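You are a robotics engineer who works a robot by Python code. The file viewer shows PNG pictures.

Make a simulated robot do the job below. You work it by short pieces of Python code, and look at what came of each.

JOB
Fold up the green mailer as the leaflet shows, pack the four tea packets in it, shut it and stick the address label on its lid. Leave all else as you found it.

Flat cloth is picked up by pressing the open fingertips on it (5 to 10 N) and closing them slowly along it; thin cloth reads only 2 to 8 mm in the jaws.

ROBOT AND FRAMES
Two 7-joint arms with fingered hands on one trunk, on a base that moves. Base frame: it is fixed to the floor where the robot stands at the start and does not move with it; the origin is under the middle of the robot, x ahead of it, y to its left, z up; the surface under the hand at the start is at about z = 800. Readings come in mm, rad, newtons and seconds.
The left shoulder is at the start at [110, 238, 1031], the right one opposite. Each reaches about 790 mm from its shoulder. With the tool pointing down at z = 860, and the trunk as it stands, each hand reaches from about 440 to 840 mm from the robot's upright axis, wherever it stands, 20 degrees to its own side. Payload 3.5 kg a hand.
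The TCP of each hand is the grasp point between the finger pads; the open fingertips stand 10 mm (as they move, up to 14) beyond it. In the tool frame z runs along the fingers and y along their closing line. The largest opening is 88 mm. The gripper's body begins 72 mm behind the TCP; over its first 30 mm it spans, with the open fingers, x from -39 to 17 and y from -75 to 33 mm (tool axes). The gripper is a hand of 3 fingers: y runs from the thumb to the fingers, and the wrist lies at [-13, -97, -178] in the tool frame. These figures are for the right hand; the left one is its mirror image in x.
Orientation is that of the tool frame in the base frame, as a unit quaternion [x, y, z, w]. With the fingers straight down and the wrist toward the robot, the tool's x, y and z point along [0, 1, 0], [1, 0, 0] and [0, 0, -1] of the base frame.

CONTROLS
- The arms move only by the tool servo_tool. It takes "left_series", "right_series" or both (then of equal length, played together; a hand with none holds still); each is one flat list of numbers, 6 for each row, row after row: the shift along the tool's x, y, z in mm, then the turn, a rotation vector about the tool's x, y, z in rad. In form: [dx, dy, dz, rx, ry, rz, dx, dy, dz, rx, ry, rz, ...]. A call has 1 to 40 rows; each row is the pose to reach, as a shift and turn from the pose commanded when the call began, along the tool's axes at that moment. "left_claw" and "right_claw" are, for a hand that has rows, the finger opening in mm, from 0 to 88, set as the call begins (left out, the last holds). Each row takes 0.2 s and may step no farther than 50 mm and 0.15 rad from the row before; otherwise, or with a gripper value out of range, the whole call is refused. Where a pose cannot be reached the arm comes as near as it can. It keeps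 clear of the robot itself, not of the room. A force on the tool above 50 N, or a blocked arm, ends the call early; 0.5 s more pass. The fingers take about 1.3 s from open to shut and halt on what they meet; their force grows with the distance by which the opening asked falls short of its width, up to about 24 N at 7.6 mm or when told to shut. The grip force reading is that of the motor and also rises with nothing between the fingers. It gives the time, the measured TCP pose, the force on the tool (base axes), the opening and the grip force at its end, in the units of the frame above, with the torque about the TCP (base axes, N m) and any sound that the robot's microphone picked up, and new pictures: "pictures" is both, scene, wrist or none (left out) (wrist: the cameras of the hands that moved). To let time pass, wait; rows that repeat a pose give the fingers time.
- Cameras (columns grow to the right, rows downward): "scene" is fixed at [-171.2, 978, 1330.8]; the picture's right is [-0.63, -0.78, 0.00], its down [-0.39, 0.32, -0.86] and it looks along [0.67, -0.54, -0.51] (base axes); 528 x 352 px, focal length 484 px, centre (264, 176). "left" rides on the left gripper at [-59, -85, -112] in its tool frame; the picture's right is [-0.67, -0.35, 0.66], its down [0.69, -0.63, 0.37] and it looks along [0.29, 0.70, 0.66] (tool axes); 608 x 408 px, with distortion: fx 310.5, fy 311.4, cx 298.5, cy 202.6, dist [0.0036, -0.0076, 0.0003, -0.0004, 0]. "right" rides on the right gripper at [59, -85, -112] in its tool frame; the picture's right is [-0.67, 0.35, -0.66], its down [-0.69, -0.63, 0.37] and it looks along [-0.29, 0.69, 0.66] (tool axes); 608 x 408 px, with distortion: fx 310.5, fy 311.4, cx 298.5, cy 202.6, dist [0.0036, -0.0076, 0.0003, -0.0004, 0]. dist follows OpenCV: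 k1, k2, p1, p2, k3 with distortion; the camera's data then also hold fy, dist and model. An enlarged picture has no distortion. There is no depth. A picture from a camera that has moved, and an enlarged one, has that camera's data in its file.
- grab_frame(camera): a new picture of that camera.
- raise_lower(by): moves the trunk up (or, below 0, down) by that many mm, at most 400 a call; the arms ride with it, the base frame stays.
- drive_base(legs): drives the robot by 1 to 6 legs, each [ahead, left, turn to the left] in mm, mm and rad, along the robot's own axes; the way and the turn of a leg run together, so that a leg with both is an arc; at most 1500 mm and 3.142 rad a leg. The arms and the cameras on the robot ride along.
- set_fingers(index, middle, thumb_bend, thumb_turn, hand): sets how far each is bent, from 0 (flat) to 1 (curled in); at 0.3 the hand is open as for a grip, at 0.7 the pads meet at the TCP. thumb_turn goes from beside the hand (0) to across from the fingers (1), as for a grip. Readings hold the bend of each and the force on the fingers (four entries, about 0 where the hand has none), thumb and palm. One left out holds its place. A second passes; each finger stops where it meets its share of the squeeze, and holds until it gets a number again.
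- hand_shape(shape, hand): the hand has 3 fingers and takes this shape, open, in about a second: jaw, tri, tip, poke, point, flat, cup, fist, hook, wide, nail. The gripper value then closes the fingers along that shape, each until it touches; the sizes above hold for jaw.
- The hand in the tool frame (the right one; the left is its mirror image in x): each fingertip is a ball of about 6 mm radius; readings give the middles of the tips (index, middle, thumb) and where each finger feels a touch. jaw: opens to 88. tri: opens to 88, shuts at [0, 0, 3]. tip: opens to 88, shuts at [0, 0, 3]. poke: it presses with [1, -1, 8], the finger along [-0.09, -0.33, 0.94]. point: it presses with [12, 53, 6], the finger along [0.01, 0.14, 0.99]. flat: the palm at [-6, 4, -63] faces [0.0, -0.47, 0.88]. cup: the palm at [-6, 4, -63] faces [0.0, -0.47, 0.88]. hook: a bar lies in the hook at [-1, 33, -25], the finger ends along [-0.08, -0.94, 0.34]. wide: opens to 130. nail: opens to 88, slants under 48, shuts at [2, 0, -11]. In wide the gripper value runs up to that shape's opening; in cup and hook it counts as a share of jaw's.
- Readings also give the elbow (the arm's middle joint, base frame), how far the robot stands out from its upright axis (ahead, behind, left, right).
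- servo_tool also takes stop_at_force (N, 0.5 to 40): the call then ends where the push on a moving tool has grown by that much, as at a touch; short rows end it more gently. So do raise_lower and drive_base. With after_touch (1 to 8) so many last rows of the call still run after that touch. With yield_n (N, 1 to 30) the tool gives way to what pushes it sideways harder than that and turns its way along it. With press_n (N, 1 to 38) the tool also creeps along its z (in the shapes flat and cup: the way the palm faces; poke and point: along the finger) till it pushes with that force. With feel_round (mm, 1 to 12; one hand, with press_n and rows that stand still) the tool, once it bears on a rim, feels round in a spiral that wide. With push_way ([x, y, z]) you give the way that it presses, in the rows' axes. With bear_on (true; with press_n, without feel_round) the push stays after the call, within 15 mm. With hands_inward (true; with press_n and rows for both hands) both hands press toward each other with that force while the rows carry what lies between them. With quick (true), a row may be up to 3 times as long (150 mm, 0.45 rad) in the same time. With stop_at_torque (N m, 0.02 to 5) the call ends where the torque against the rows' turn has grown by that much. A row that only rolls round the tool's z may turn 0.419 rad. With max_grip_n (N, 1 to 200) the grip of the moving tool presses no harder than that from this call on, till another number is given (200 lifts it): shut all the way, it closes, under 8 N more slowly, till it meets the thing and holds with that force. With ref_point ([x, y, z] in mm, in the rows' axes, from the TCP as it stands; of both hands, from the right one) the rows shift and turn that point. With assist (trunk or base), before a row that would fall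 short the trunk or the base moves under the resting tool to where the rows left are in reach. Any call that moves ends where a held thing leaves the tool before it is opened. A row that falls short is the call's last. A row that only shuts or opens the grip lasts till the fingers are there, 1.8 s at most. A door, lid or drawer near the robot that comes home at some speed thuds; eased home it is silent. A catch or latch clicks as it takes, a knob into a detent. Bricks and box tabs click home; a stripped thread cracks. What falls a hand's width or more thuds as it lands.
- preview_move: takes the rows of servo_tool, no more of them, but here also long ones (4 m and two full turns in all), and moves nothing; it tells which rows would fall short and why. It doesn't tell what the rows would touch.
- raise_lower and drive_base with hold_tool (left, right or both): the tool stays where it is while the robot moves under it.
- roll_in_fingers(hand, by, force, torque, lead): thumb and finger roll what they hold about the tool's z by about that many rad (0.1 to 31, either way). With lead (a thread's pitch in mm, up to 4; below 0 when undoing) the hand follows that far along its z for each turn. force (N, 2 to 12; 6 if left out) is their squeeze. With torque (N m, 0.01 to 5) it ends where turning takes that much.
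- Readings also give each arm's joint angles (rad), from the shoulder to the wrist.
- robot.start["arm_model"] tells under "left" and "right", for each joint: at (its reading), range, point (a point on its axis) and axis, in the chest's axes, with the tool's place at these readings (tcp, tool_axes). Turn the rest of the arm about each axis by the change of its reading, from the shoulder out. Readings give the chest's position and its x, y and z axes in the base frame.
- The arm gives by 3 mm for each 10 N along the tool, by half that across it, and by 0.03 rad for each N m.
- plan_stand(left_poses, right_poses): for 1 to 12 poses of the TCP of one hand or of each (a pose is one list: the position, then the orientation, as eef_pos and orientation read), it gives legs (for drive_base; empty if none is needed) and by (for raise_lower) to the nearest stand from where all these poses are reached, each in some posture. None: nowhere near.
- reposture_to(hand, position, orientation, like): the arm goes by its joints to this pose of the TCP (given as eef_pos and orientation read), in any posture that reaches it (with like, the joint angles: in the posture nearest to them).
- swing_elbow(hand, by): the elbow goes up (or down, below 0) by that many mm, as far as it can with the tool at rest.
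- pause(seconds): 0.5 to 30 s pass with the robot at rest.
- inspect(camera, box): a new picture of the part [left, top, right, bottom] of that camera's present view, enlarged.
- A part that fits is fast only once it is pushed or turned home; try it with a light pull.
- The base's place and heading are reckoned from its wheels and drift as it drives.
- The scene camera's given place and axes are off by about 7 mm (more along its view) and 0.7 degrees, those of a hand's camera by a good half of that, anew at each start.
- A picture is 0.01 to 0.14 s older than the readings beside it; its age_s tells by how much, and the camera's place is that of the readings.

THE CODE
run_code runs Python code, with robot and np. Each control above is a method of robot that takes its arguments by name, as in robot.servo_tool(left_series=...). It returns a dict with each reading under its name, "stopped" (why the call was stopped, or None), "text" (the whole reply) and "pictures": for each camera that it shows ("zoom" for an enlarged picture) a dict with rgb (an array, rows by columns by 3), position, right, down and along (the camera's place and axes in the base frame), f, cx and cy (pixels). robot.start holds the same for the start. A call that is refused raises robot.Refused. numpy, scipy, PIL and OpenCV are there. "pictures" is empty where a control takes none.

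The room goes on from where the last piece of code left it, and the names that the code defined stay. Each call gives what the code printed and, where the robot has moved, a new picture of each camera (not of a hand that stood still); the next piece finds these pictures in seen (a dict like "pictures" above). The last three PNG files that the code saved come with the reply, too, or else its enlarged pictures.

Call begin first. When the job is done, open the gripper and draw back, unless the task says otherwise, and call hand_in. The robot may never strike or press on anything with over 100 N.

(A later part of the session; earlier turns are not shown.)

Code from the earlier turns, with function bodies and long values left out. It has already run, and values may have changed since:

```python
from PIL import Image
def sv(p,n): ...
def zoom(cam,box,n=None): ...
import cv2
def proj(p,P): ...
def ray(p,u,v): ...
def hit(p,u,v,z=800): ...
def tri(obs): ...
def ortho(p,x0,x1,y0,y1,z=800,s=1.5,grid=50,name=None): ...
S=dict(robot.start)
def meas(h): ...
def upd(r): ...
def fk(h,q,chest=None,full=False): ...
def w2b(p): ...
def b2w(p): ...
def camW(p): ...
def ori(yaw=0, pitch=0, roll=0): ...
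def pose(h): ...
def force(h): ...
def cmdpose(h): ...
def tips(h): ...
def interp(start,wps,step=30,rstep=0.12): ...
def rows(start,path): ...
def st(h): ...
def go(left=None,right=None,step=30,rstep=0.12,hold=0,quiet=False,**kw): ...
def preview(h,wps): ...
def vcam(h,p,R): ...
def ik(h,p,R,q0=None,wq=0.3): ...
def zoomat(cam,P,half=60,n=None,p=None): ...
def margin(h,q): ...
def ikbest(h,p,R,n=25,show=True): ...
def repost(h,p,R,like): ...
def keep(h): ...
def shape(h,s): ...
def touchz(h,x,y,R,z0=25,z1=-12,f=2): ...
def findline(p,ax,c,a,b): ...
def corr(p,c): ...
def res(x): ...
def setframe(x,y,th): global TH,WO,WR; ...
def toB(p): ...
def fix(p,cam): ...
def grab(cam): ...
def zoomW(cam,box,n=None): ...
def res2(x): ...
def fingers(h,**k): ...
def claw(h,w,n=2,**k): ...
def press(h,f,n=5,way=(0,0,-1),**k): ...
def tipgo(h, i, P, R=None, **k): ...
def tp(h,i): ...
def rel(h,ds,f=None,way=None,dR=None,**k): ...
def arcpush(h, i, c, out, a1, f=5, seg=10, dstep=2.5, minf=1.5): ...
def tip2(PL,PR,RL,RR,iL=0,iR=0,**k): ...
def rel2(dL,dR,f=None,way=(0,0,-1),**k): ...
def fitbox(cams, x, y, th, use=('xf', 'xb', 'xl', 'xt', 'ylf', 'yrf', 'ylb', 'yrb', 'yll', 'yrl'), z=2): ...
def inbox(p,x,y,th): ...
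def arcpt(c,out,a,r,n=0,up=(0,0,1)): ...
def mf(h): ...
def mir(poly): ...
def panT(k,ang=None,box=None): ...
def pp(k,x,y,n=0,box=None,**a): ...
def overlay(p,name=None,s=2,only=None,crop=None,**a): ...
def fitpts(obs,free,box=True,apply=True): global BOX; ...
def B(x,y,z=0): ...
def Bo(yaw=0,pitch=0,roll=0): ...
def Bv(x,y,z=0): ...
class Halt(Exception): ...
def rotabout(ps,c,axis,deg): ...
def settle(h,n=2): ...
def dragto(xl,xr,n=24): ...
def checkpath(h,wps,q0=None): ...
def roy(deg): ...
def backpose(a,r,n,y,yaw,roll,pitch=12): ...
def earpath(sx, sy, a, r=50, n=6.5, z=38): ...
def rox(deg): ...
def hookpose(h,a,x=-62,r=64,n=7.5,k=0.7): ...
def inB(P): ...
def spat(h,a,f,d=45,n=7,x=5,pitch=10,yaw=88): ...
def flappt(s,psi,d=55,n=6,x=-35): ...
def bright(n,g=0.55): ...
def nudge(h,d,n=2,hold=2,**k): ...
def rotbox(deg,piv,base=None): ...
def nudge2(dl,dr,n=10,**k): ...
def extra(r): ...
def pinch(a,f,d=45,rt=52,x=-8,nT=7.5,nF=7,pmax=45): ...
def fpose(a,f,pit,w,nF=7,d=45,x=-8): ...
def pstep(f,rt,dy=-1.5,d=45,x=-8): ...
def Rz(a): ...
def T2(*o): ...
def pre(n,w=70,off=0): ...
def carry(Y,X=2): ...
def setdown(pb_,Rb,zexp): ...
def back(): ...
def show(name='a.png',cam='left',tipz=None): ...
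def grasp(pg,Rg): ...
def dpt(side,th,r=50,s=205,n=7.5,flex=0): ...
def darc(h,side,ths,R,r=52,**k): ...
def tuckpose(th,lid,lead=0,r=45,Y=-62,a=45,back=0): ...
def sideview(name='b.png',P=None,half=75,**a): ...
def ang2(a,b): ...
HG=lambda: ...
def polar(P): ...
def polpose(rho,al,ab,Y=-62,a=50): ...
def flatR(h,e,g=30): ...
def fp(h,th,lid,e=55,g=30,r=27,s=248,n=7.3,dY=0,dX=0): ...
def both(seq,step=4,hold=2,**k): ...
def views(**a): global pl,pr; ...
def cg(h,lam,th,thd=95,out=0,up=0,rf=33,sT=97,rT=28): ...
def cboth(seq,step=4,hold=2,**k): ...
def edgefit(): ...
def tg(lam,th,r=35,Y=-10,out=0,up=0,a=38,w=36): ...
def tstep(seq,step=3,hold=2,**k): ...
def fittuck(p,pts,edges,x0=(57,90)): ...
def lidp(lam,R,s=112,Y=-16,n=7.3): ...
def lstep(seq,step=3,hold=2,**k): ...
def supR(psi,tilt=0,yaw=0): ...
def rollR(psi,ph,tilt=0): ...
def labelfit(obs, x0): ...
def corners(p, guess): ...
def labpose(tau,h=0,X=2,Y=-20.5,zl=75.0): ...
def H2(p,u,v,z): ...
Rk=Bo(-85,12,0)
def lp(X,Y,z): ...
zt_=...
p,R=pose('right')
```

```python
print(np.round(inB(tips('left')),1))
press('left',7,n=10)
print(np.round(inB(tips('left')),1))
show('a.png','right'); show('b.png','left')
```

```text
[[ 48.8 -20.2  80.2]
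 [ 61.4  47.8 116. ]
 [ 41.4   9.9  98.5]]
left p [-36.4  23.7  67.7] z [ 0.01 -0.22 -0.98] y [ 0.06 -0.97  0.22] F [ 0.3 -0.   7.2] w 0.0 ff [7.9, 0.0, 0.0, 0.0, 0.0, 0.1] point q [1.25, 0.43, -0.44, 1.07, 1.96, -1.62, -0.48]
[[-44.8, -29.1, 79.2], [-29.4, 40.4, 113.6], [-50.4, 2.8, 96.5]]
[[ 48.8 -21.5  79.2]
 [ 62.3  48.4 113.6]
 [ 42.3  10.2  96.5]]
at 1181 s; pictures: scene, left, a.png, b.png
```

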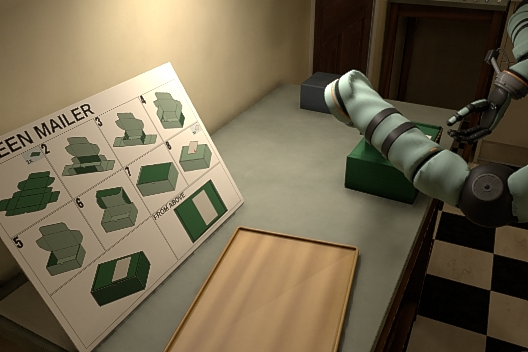

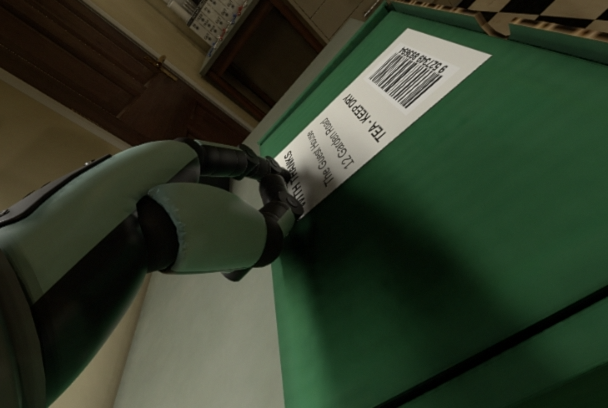

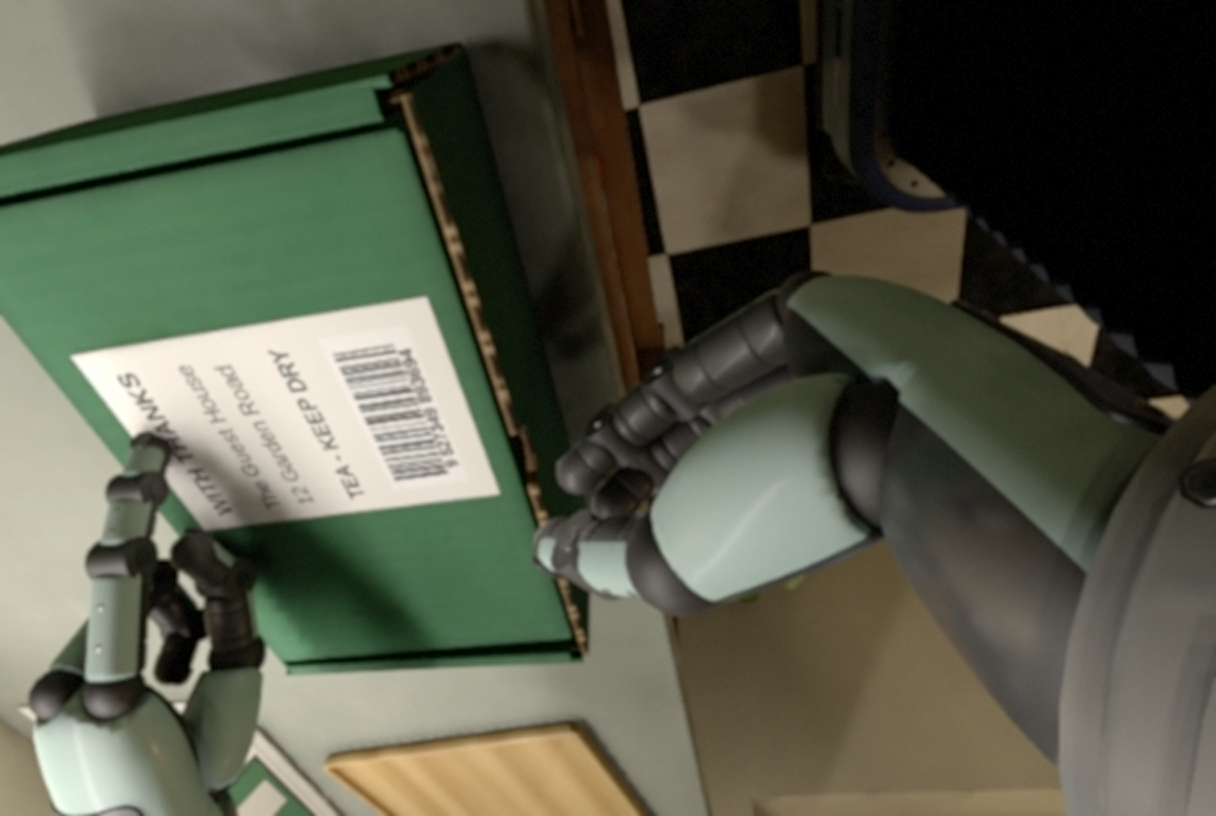

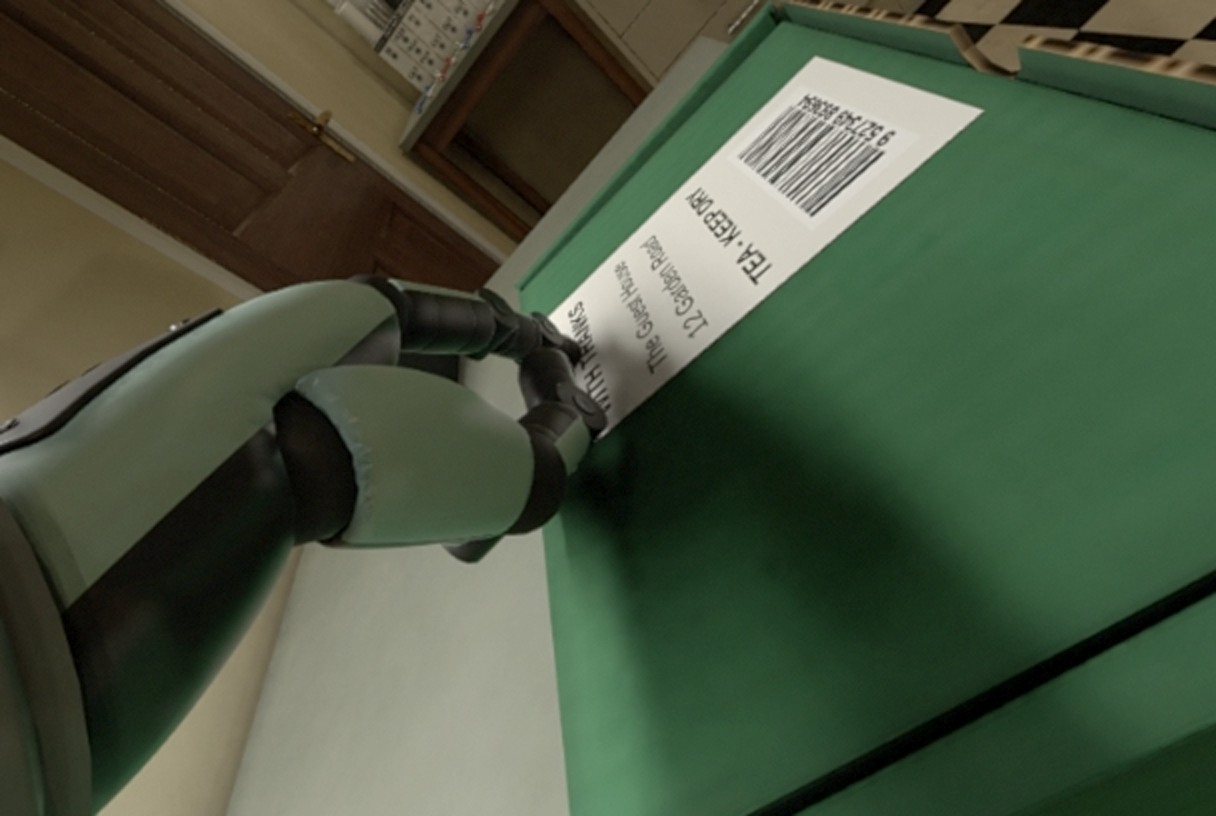

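```python
pR,RR=pose('right')
path=[(np.array([-200,-60,150.]),RR),(np.array([-150,-220,190.]),RR)]
print(checkpath('right',path))
print(checkpath('left',[lp(48,-21,95),lp(0,-21,95),lp(0,-21,78),lp(-45,-21,78),lp(-45,-50,78),lp(-45,8,78),lp(45,8,78),lp(45,-50,78)]))
```

```text
[-200.  -60.  150.] e 0.0 m 0.09 [ 1.55  1.11 -1.17  2.42 -2.48  1.39  0.86]
[-150. -220.  190.] e 0.0 m 0.25 [ 1.41  1.67 -1.05  2.26 -1.81  1.01  0.24]
None
[-37.  23.  84.] e 0.0 m 0.84 [ 1.29  0.43 -0.45  1.05  1.98 -1.65 -0.45]
[-85.  24.  84.] e 0.0 m 0.90 [ 1.16  0.51 -0.47  1.37  1.97 -1.62 -0.28]
[-85.  24.  67.] e 0.0 m 0.90 [ 1.13  0.5  -0.47  1.36  1.94 -1.61 -0.32]
[-130.   26.   67.] e 0.0 m 0.91 [ 1.04  0.56 -0.48  1.61  1.91 -1.58 -0.19]
[-131.   -3.   67.] e 0.0 m 0.90 [ 1.07  0.5  -0.51  1.58  1.86 -1.56 -0.16]
[-130.   55.   67.] e 0.0 m 0.89 [ 1.    0.62 -0.44  1.62  1.97 -1.61 -0.22]
[-40.  52.  67.] e 0.0 m 0.86 [ 1.23  0.48 -0.42  1.08  2.   -1.67 -0.49]
[-41.  -6.  67.] e 0.0 m 0.77 [ 1.29  0.37 -0.47  1.03  1.92 -1.59 -0.47]
None
at 1181 s; pictures: none, as the robot has not moved
```

```python
go(right=path,step=25)
go(left=[lp(48,-21,93)],step=6,quiet=True)
go(left=[lp(0,-21,93),lp(0,-21,85)],step=15,quiet=True)
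print(np.round(inB(tips('left')),1))
go(left=[lp(0,-21,76)],step=2,stop_at_force=2.5)
print(np.round(inB(tips('left')),1))
press('left',7,n=12)
print(np.round(inB(tips('left')),1))
show('a.png','right')
```

```text
right p [-148.7 -218.2  188.7] z [ 0.8   0.53 -0.27] y [-0.3  -0.04 -0.95] F [ 0.  -0.4  0.1] w 9.0 ff [0.0, 0.0, 0.1, 0.0, 0.0, 0.1] jaw q [1.4, 1.66, -1.03, 2.27, -1.82, 1.01, 0.26]
[[ -2.4 -21.4  83.7]
 [ 11.8  47.8 119.3]
 [ -8.1  10.  101.5]]
left p [-86.6  24.3  68.5] z [ 0.02 -0.21 -0.98] y [ 0.06 -0.98  0.21] F [-0.1 -0.2  1.1] w 0.0 ff [1.2, 0.1, 0.0, 0.1, 0.0, 0.0] point q [1.12, 0.51, -0.47, 1.39, 1.94, -1.59, -0.31]
[[ -2.  -22.4  79.6]
 [ 12.   47.2 114.5]
 [ -7.8   9.2  97.1]]
left p [-85.1  23.7  65.9] z [ 0.01 -0.22 -0.97] y [ 0.06 -0.97  0.22] F [-0.2  0.8  7.4] w 80.5 ff [8.1, 0.0, 0.1, 0.0, 0.0, 0.1] point q [1.12, 0.5, -0.47, 1.38, 1.94, -1.59, -0.33]
[[-92.5, -27.8, 78.9], [-78.0, 40.6, 111.7], [-99.1, 3.0, 94.8]]
[[  1.1 -21.5  78.9]
 [ 13.8  47.2 111.7]
 [ -6.3   9.1  94.8]]
at 1190 s; pictures: scene, right, left, a.png
```

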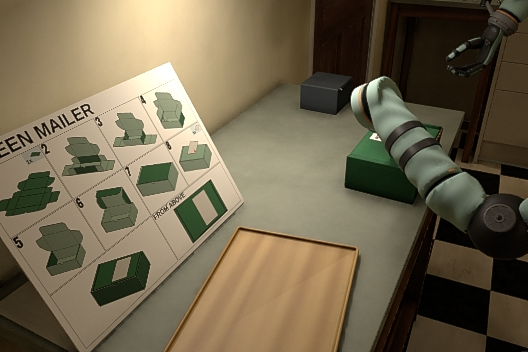

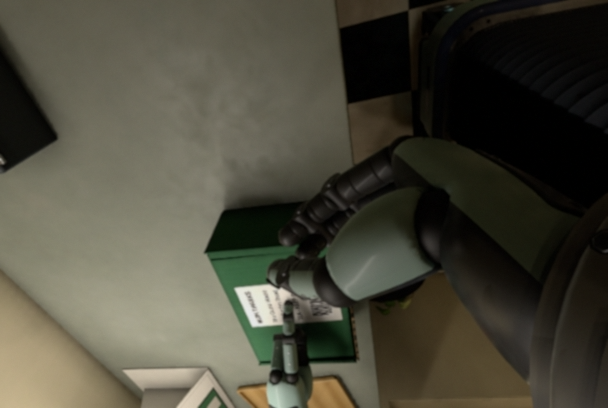

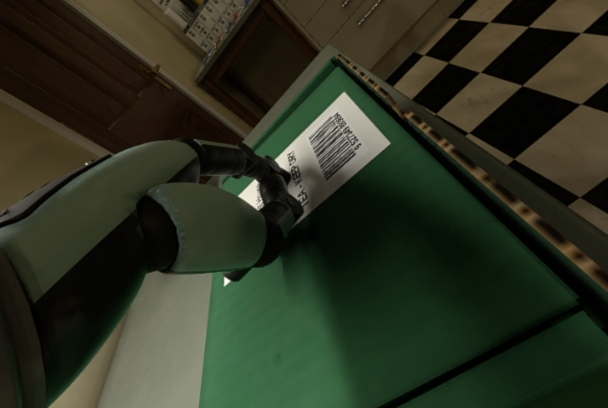

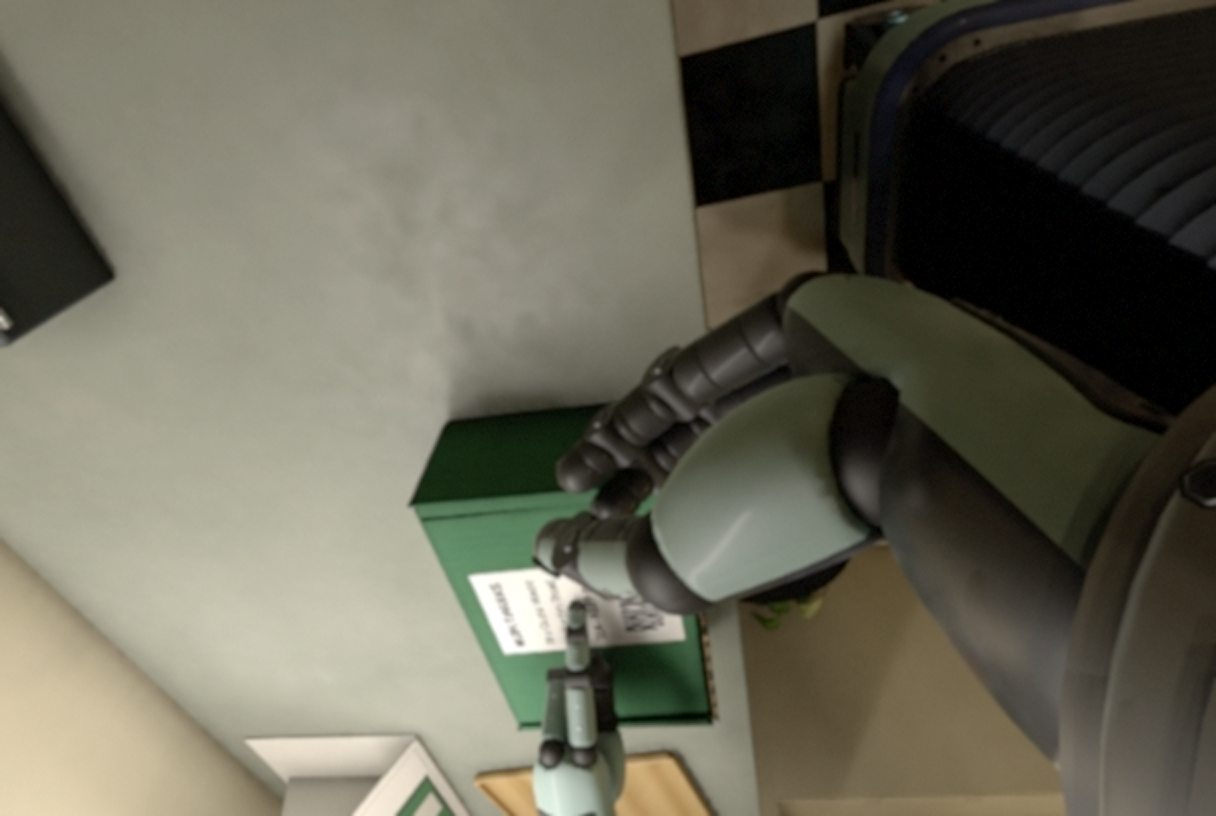

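```python
cur=(0,-21)
def dab(X,Y,f=7,n=10):
    global cur
    go(left=[lp(cur[0],cur[1],92)],step=7,quiet=True)
    go(left=[lp(X,Y,92),lp(X,Y,84)],step=15,quiet=True)
    go(left=[lp(X,Y,77)],step=2,quiet=True)
    R=pose('left')[1]
    r=upd(robot.servo_tool(left_series=[0]*6*n,press_n=f,push_way=(R.T@np.array([0,0,-1.])).tolist())); extra(r)
    print((X,Y),'tip',np.round(inB(tips('left'))[0],1),'F',np.round(force('left'),1),S['left_finger forces'])
    cur=(X,Y)
for X,Y in [(-42,-21),(-44,-47),(-44,5)]:
    dab(X,Y)
show('a.png','right')
```

```text
(-42, -21) tip [-44.4 -22.1  76.6] F [0.3 1.1 7.2] [7.6, 0.1, 0.0, 0.0, 0.1, 0.1]
(-44, -47) tip [-45.3 -49.5  77. ] F [1.2 1.1 8. ] [7.3, 0.0, 0.1, 0.0, 0.0, 0.0]
(-44, 5) tip [-45.4   3.7  75.4] F [-0.6  0.3  6.8] [6.4, 0.0, 0.1, 0.0, 0.0, 0.1]
at 1208 s; pictures: scene, left, a.png
```

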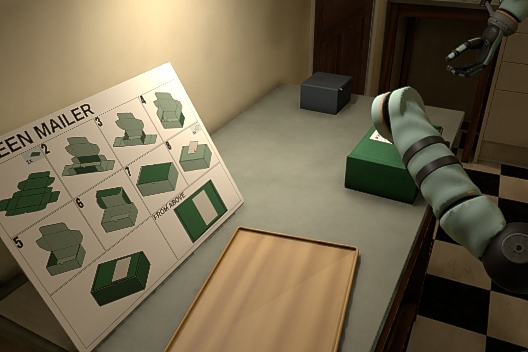

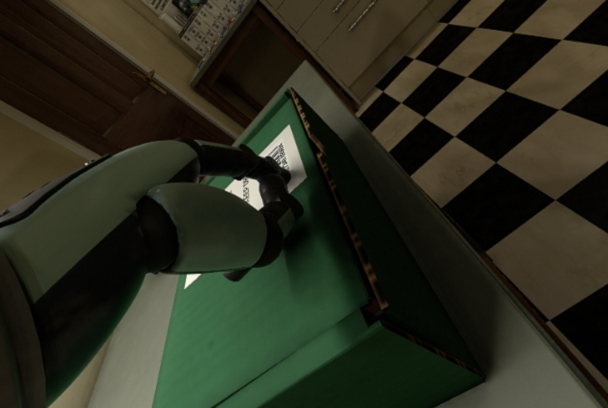

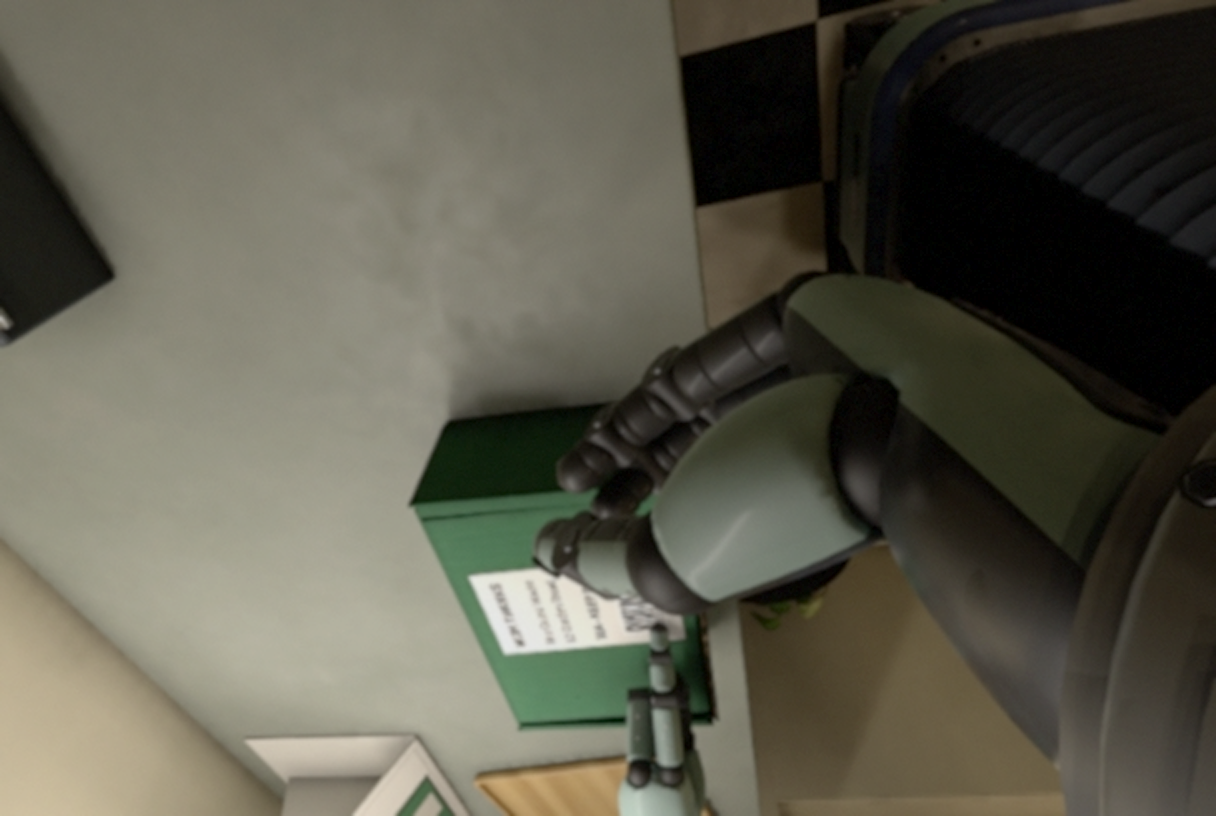

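```python
for X,Y in [(0,5),(45,5),(45,-47),(0,-47)]:
    dab(X,Y)
dab(0,-21,f=10,n=15)
show('a.png','left')
```

```text
(0, 5) tip [-0.7  4.3 77.3] F [0.5 0.4 7.4] [7.5, 0.0, 0.0, 0.0, 0.0, 0.0]
(45, 5) tip [42.9  3.7 77.9] F [0.3 0.6 7.8] [8.1, 0.0, 0.0, 0.0, 0.0, 0.0]
(45, -47) tip [ 41.9 -46.6  78.6] F [ 2.1 -0.1  7.5] [7.4, 0.0, 0.0, 0.0, 0.0, 0.1]
(0, -47) tip [ -1.5 -48.   76.5] F [-0.1  0.   7.9] [8.0, 0.0, 0.0, 0.0, 0.0, 0.1]
(0, -21) tip [ -3.2 -23.5  77.9] F [ 0.6 -0.5 11.3] [10.7, 0.1, 0.0, 0.1, 0.0, 0.0]
at 1238 s; pictures: scene, left, a.png
```

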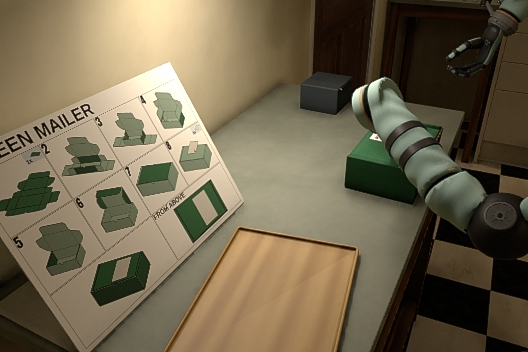

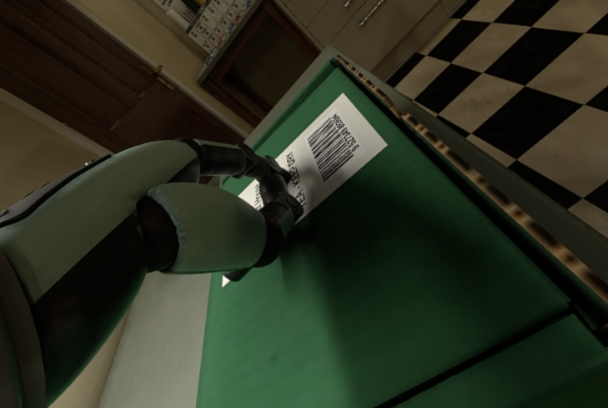

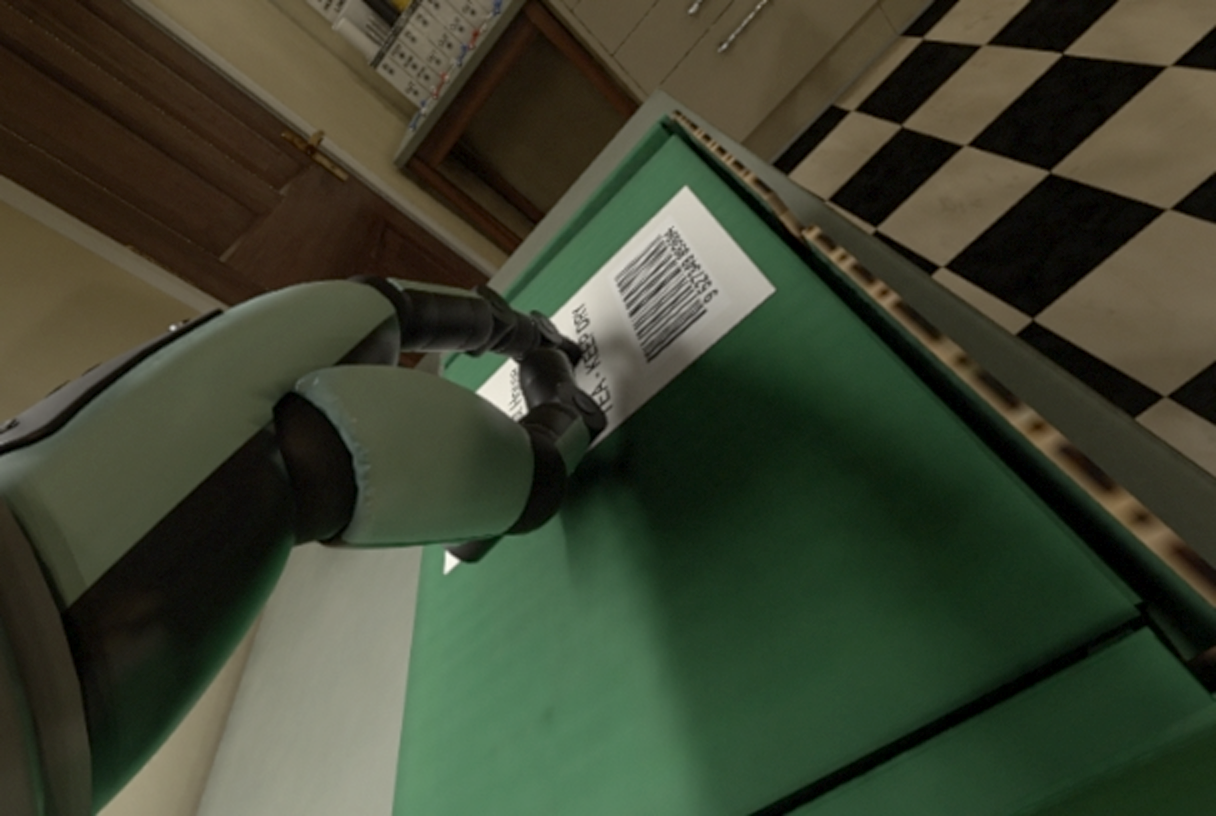

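```python
go(left=[lp(0,-21,92)],step=7,quiet=True)
go(left=[lp(-20,-10,92),lp(-20,-10,84)],step=15,quiet=True)
p0=grab('right')
z0=robot.inspect(camera='right',box=[190,190,400,380])['pictures']['zoom']['rgb']
go(left=[lp(-20,-10,78)],step=2,quiet=True)
R=pose('left')[1]
r=upd(robot.servo_tool(left_series=[0]*6*6,press_n=3,push_way=(R.T@np.array([0,0,-1.])).tolist())); extra(r)
print(np.round(inB(tips('left'))[0],1),np.round(force('left'),1))
for k in range(2):
    R=pose('left')[1]; se=[]
    for i in [1,2,3,4,4,4]: se+=list(R.T@Bv(i*1.0,0,0))+[0,0,0]
    r=upd(robot.servo_tool(left_series=[float(x) for x in se],press_n=3,push_way=(R.T@np.array([0,0,-1.])).tolist())); extra(r)
    print(np.round(inB(tips('left'))[0],1),np.round(force('left'),1))
t=inB(tips('left'))[0]
go(left=[lp(t[0],t[1],92)],step=5,quiet=True)
go(left=[lp(-20,-10,92),lp(-20,-10,84)],step=15,quiet=True)
z1=robot.inspect(camera='right',box=[190,190,400,380])['pictures']['zoom']['rgb']
Image.fromarray(np.hstack([z0,z1])).save('a.png')
d=np.abs(z0.astype(int)-z1.astype(int)).astype(np.uint8)
Image.fromarray(np.clip(d.astype(int)*3,0,255).astype(np.uint8)).save('b.png')
```

```text
[-20.9  -9.6  77.3] [0.  1.3 2.3]
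[-16.3 -11.9  75.6] [-1.1  0.2  3.1]
[-12.5 -10.9  77.9] [-0.3 -0.6  3.7]
at 1248 s; pictures: scene, left, a.png, b.png
```

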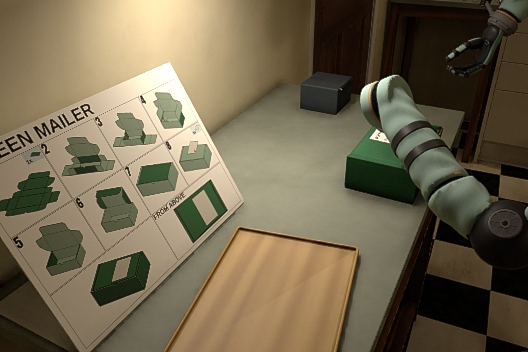

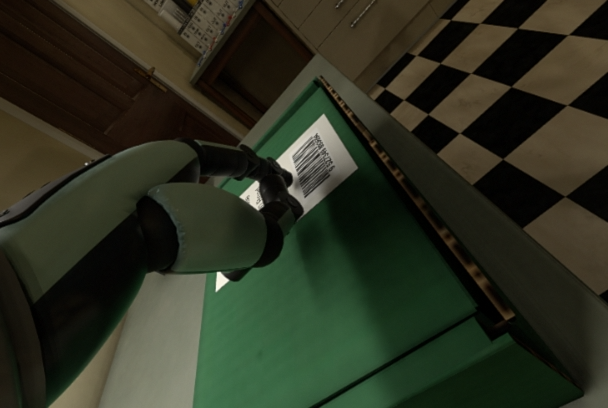

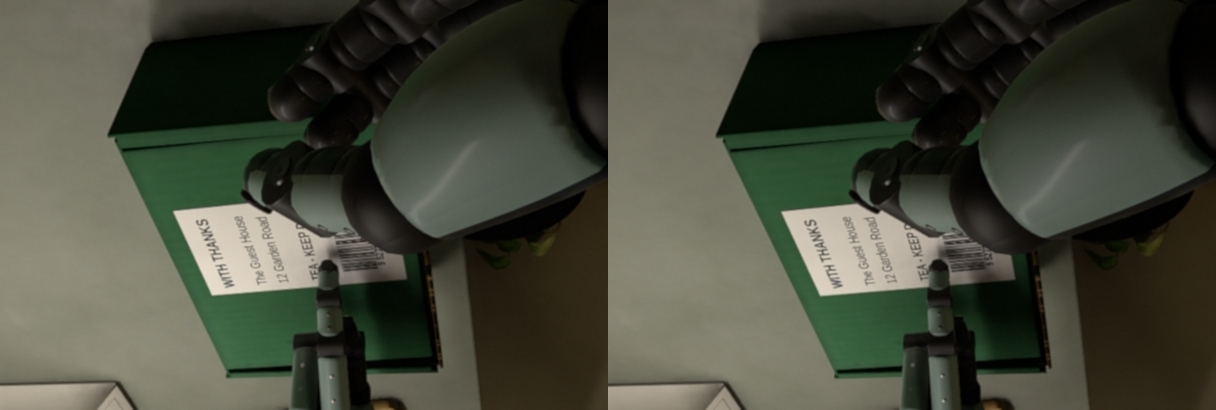

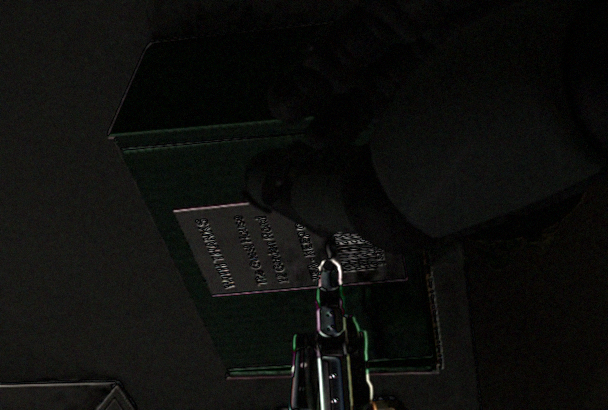

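```python
go(left=[lp(-20,-10,130)],step=15,quiet=True)
tgt=(np.array([-130,200,190.]),ori(-70,0,0))
checkpath('left',[(np.array([-115,110,170.]),Rk),tgt])
go(left=[(np.array([-115,110,170.]),Rk),tgt],step=25)
shape('left','jaw')
claw('left',88,n=6,max_grip_n=200)
claw('right',88,n=8,max_grip_n=200)
show('a.png','left'); 
z=robot.inspect(camera='scene',box=[320,95,470,215])['pictures']['zoom']['rgb']; Image.fromarray(cv2.resize(z,None,fx=2,fy=2,interpolation=cv2.INTER_CUBIC)).save('b.png')
z=robot.inspect(camera='scene',box=[70,120,250,320])['pictures']['zoom']['rgb']; Image.fromarray(cv2.resize(z,None,fx=2,fy=2,interpolation=cv2.INTER_CUBIC)).save('c.png')
```

```text
[-115.  110.  170.] e 0.0 m 0.58 [ 1.19  0.84 -0.45  1.58  2.28 -1.69 -0.17]
[-130.  200.  190.] e 0.0 m 0.59 [ 1.18  1.13 -0.47  1.73  2.27 -1.73  0.12]
left p [-129.9  202.7  191.4] z [ 0.  0. -1.] y [ 0.35 -0.94  0.  ] F [ 0.6  0.3 -0.1] w 0.1 ff [0.0, 0.1, 0.1, 0.0, 0.0, 0.0] point q [1.19, 1.14, -0.46, 1.74, 2.27, -1.74, 0.14]
left jaw [[-4.7, 50.0, 1.9], [8.8, 42.9, 3.9], [-1.3, -44.7, 3.3]] [0.3, 0.37, 0.33, 0.96]
left w 83.1 [[-4.7, 50.0, 1.9], [8.9, 48.6, 2.9], [-1.2, -49.8, 1.4]] [0.0, 0.1, 0.0, 0.1, 0.1, 0.0]
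right w 80.7 [[4.8, 49.3, 2.3], [-9.4, 49.9, 2.6], [0.1, -50.0, 1.2]] [0.1, 0.1, 0.0, 0.0, 0.0, 0.0]
at 1262 s; pictures: scene, right, left, a.png, b.png, c.png
```

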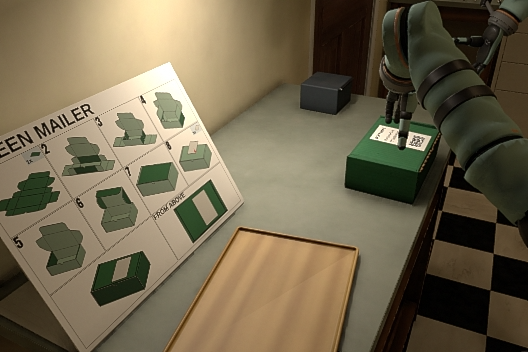

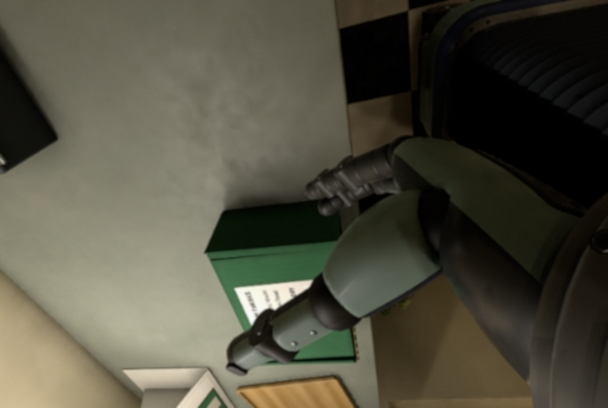

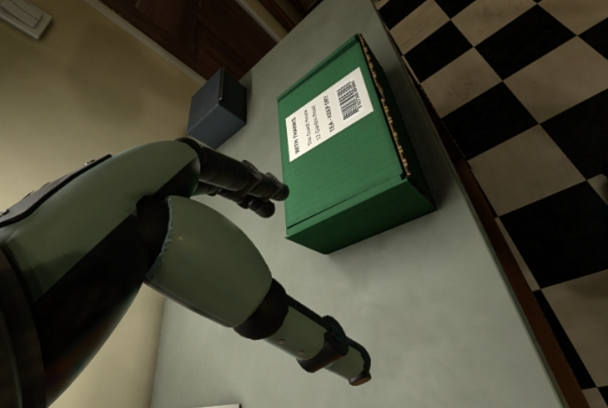

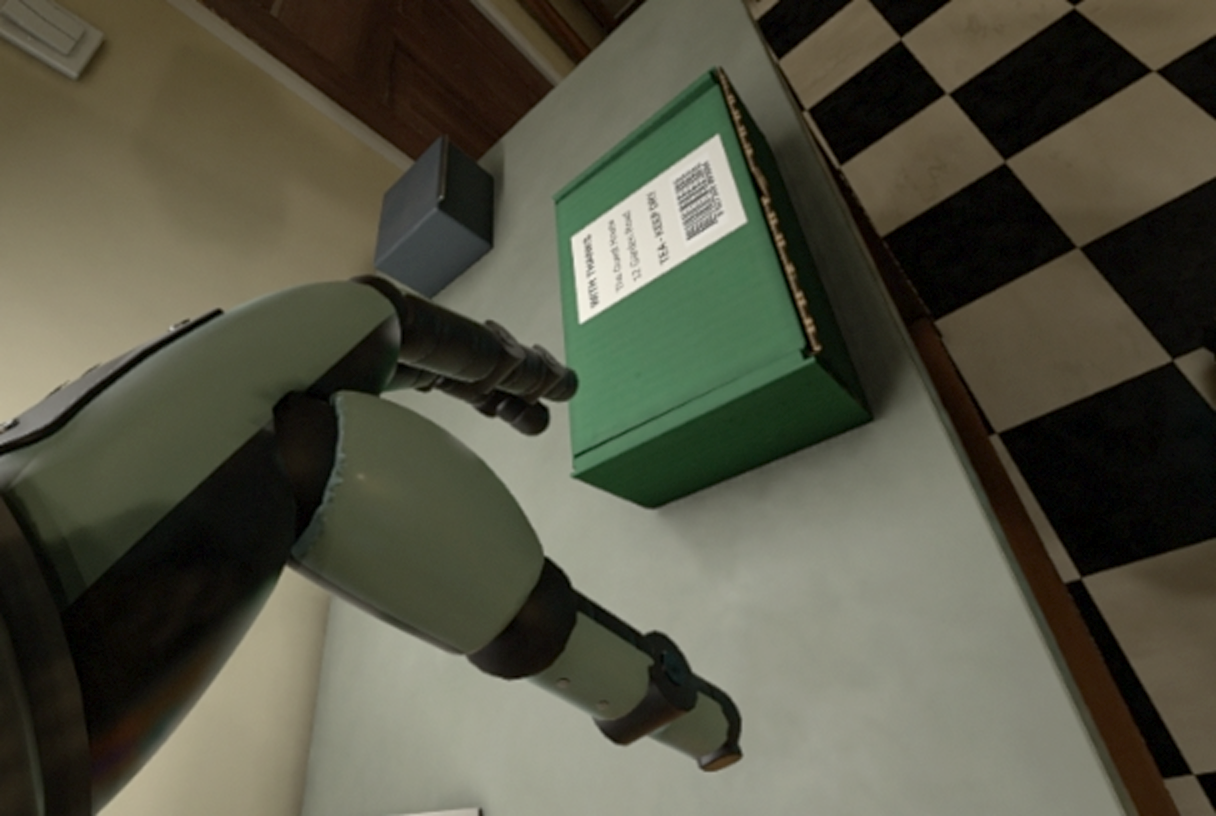

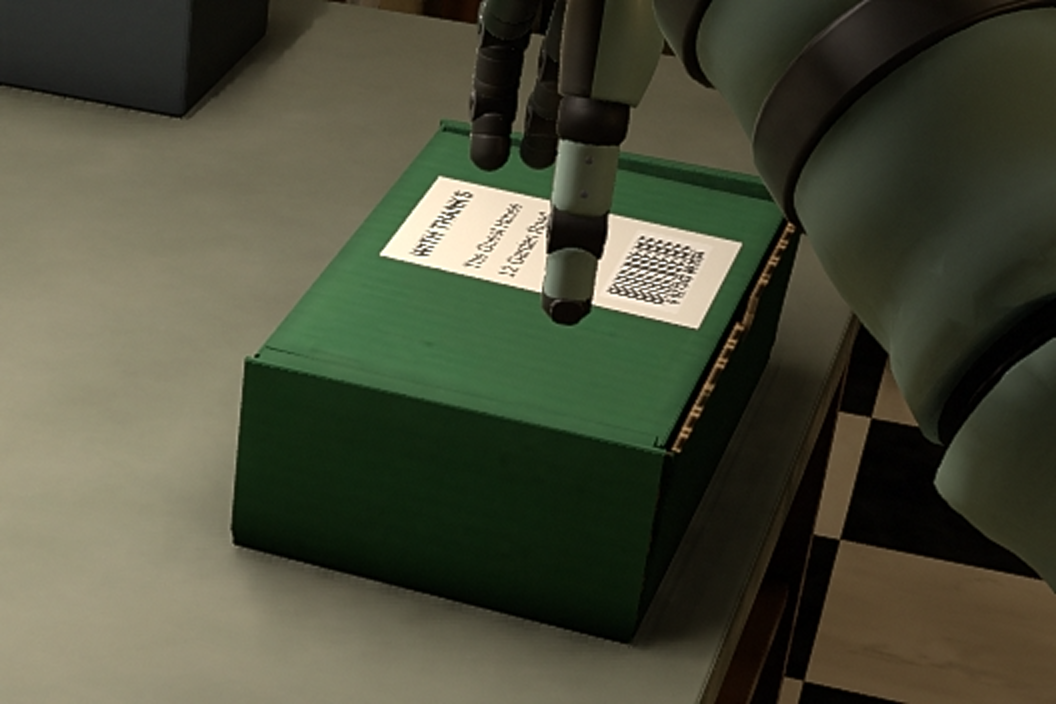

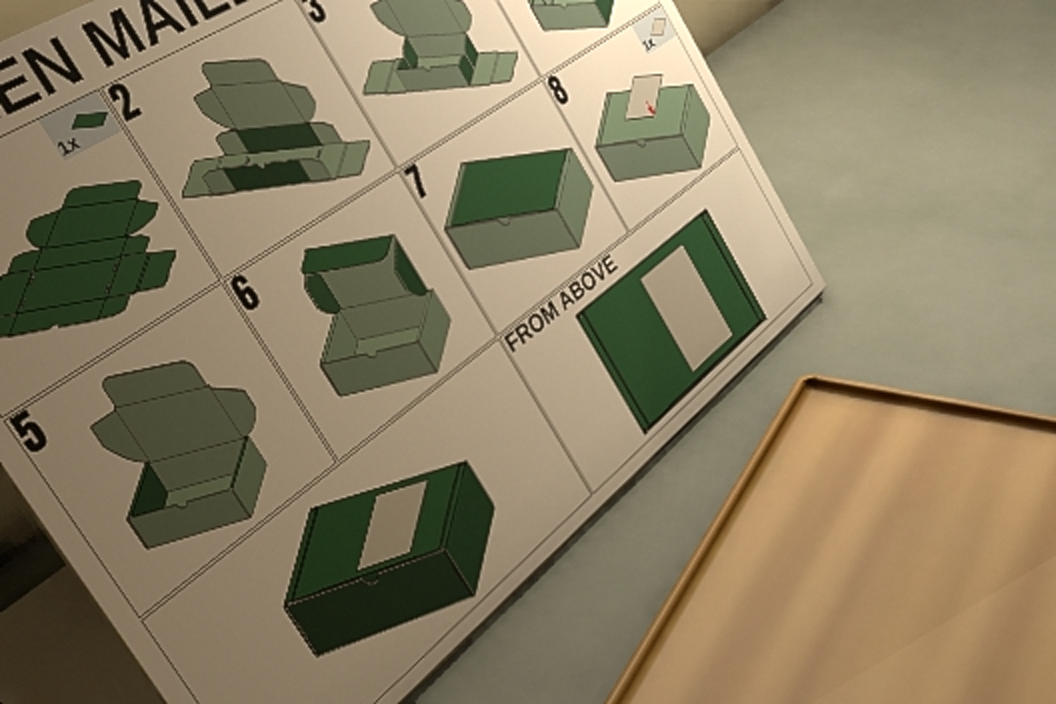

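```python
za=robot.inspect(camera='left',box=[255,20,455,270])['pictures']['zoom']['rgb']
upd(robot.pause(seconds=15))
zb=robot.inspect(camera='left',box=[255,20,455,270])['pictures']['zoom']['rgb']
Image.fromarray(np.hstack([za,zb])).save('a.png')
s0=robot.start['pictures']['scene']['rgb']; s1=grab('scene')['rgb']
Image.fromarray(cv2.resize(np.hstack([s0,s1]),None,fx=1.4,fy=1.4,interpolation=cv2.INTER_CUBIC)).save('b.png')
d=np.abs(s0.astype(int)-s1.astype(int))
Image.fromarray(cv2.resize(np.clip(d*3,0,255).astype(np.uint8),None,fx=2,fy=2)).save('c.png')
```

```text
at 1279 s; pictures: scene, a.png, b.png, c.png
```

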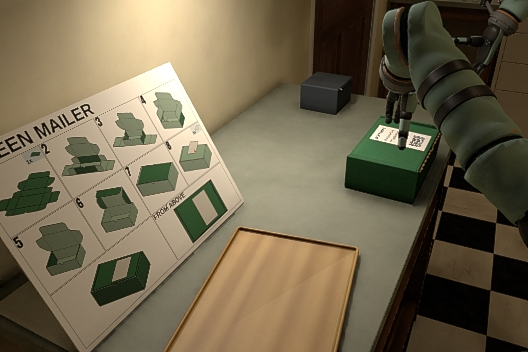

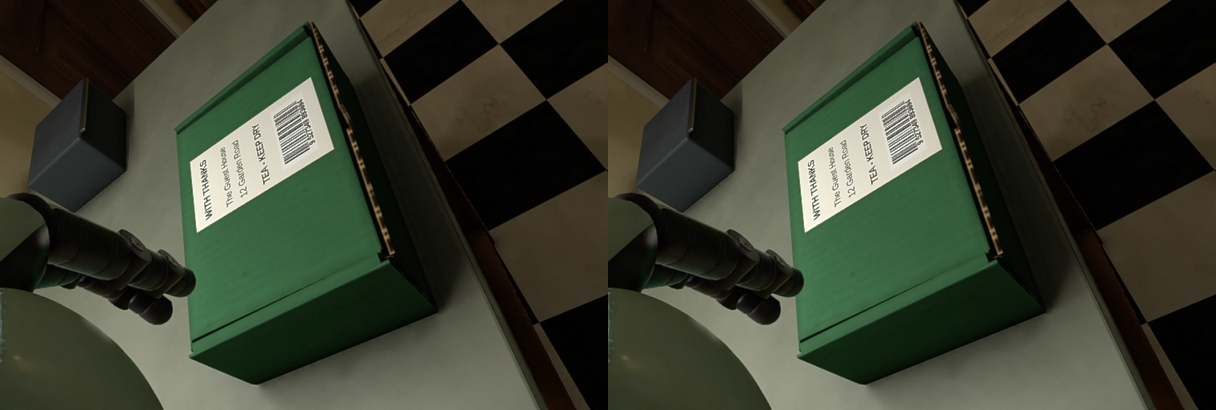

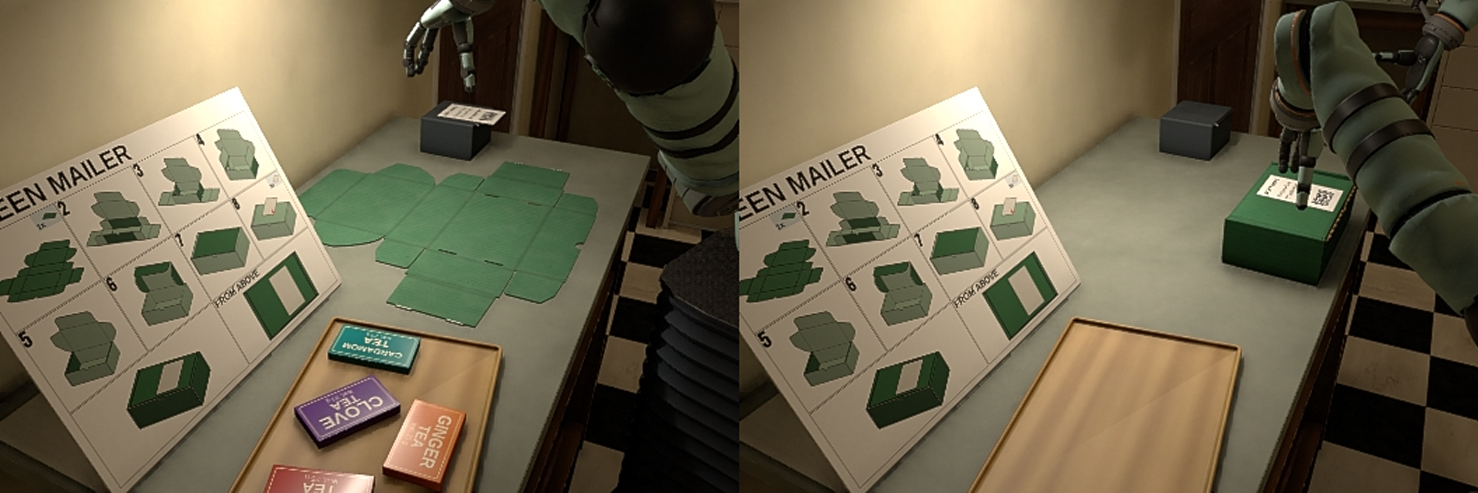

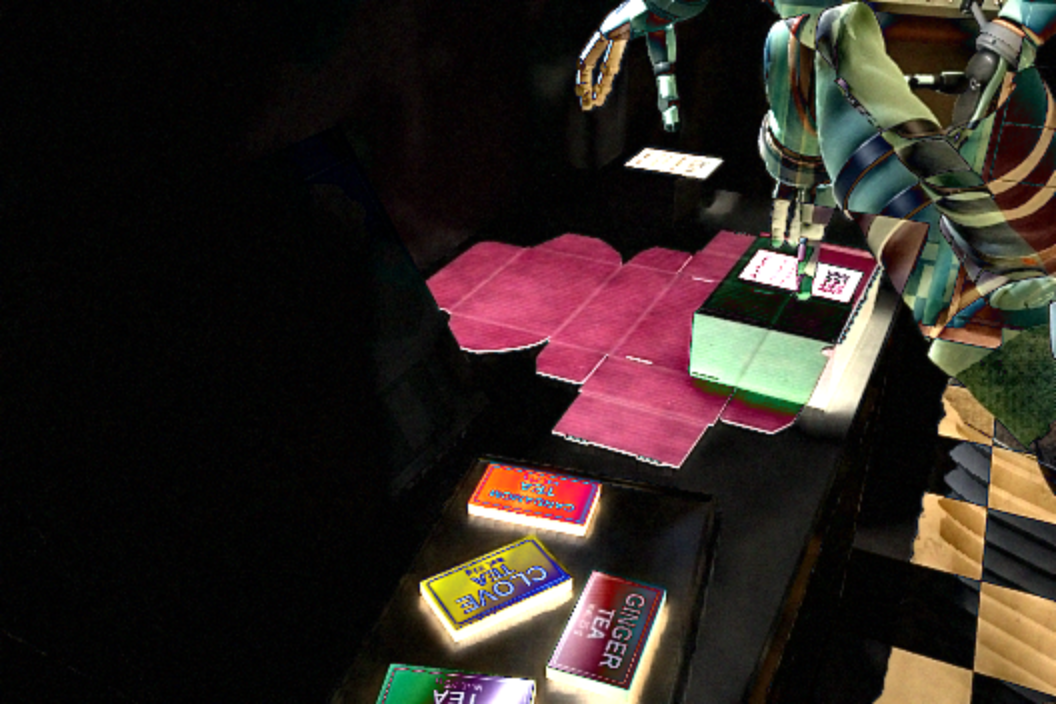

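```python
from scipy.spatial.transform import Rotation as _R
ax=Bv(0,1,0)
Rp=_R.from_rotvec(np.radians(-15)*np.array(ax)).as_matrix()@Bo(-95.8,0,0)
print(np.round(Rp,2))
T=np.array(S['left_fingertips'])
print(np.round(inB(B(-98,0,35)+T@Rp.T),1))
pth=[(B(-100,100,160),Rp),(B(-104,0,130),Rp),(B(-100,0,35),Rp),(B(-50,0,35),Rp),(B(5,0,35),Rp)]
checkpath('left',pth)
```

```text
[[ 0.96 -0.12  0.26]
 [-0.13 -0.99 -0.01]
 [ 0.26 -0.03 -0.97]]
[[-106.9  -49.3   30.6]
 [ -93.4  -49.3   33.2]
 [ -93.9   49.7   34.6]]
[-190.   96.  160.] e 0.0 m 0.48 [ 1.15  0.93 -0.5   2.04  2.09 -1.71 -0.06]
[-197.   -3.  130.] e 0.0 m 0.54 [ 1.24  0.65 -0.67  1.98  1.83 -1.68  0.09]
[-193.   -3.   35.] e 0.0 m 0.59 [ 1.03  0.59 -0.72  1.93  1.6  -1.56 -0.11]
[-143.   -5.   35.] e 0.0 m 0.80 [ 1.09  0.54 -0.69  1.71  1.65 -1.54 -0.26]
[-88.  -6.  35.] e 0.0 m 0.87 [ 1.17  0.46 -0.66  1.44  1.69 -1.53 -0.44]
at 1279 s; pictures: none, as the robot has not moved
```

```python
go(left=pth[:2],step=25)
go(left=[(B(-102,0,36),Rp)],step=10,stop_at_force=4)
print(np.round(inB(tips('left')),1))
show('a.png','left')
```

```text
left p [-199.1   -6.9  130. ] z [ 0.26 -0.01 -0.97] y [-0.12 -0.99 -0.02] F [-0.1  0.8  0.6] w 83.1 ff [0.1, 0.0, 0.0, 0.1, 0.1, 0.0] jaw q [1.26, 0.66, -0.69, 1.99, 1.83, -1.66, 0.11]
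left p [-194.7   -2.1   35.6] z [ 0.26 -0.01 -0.97] y [-0.12 -0.99 -0.03] F [-0.3  0.7 -0.2] w 83.1 ff [0.0, 0.0, 0.1, 0.0, 0.0, 0.1] jaw q [1.04, 0.6, -0.73, 1.95, 1.6, -1.56, -0.09]
[[-110.6  -47.9   31.2]
 [ -97.1  -49.    34.6]
 [ -97.6   51.6   36.2]]
at 1288 s; pictures: scene, left, a.png
```

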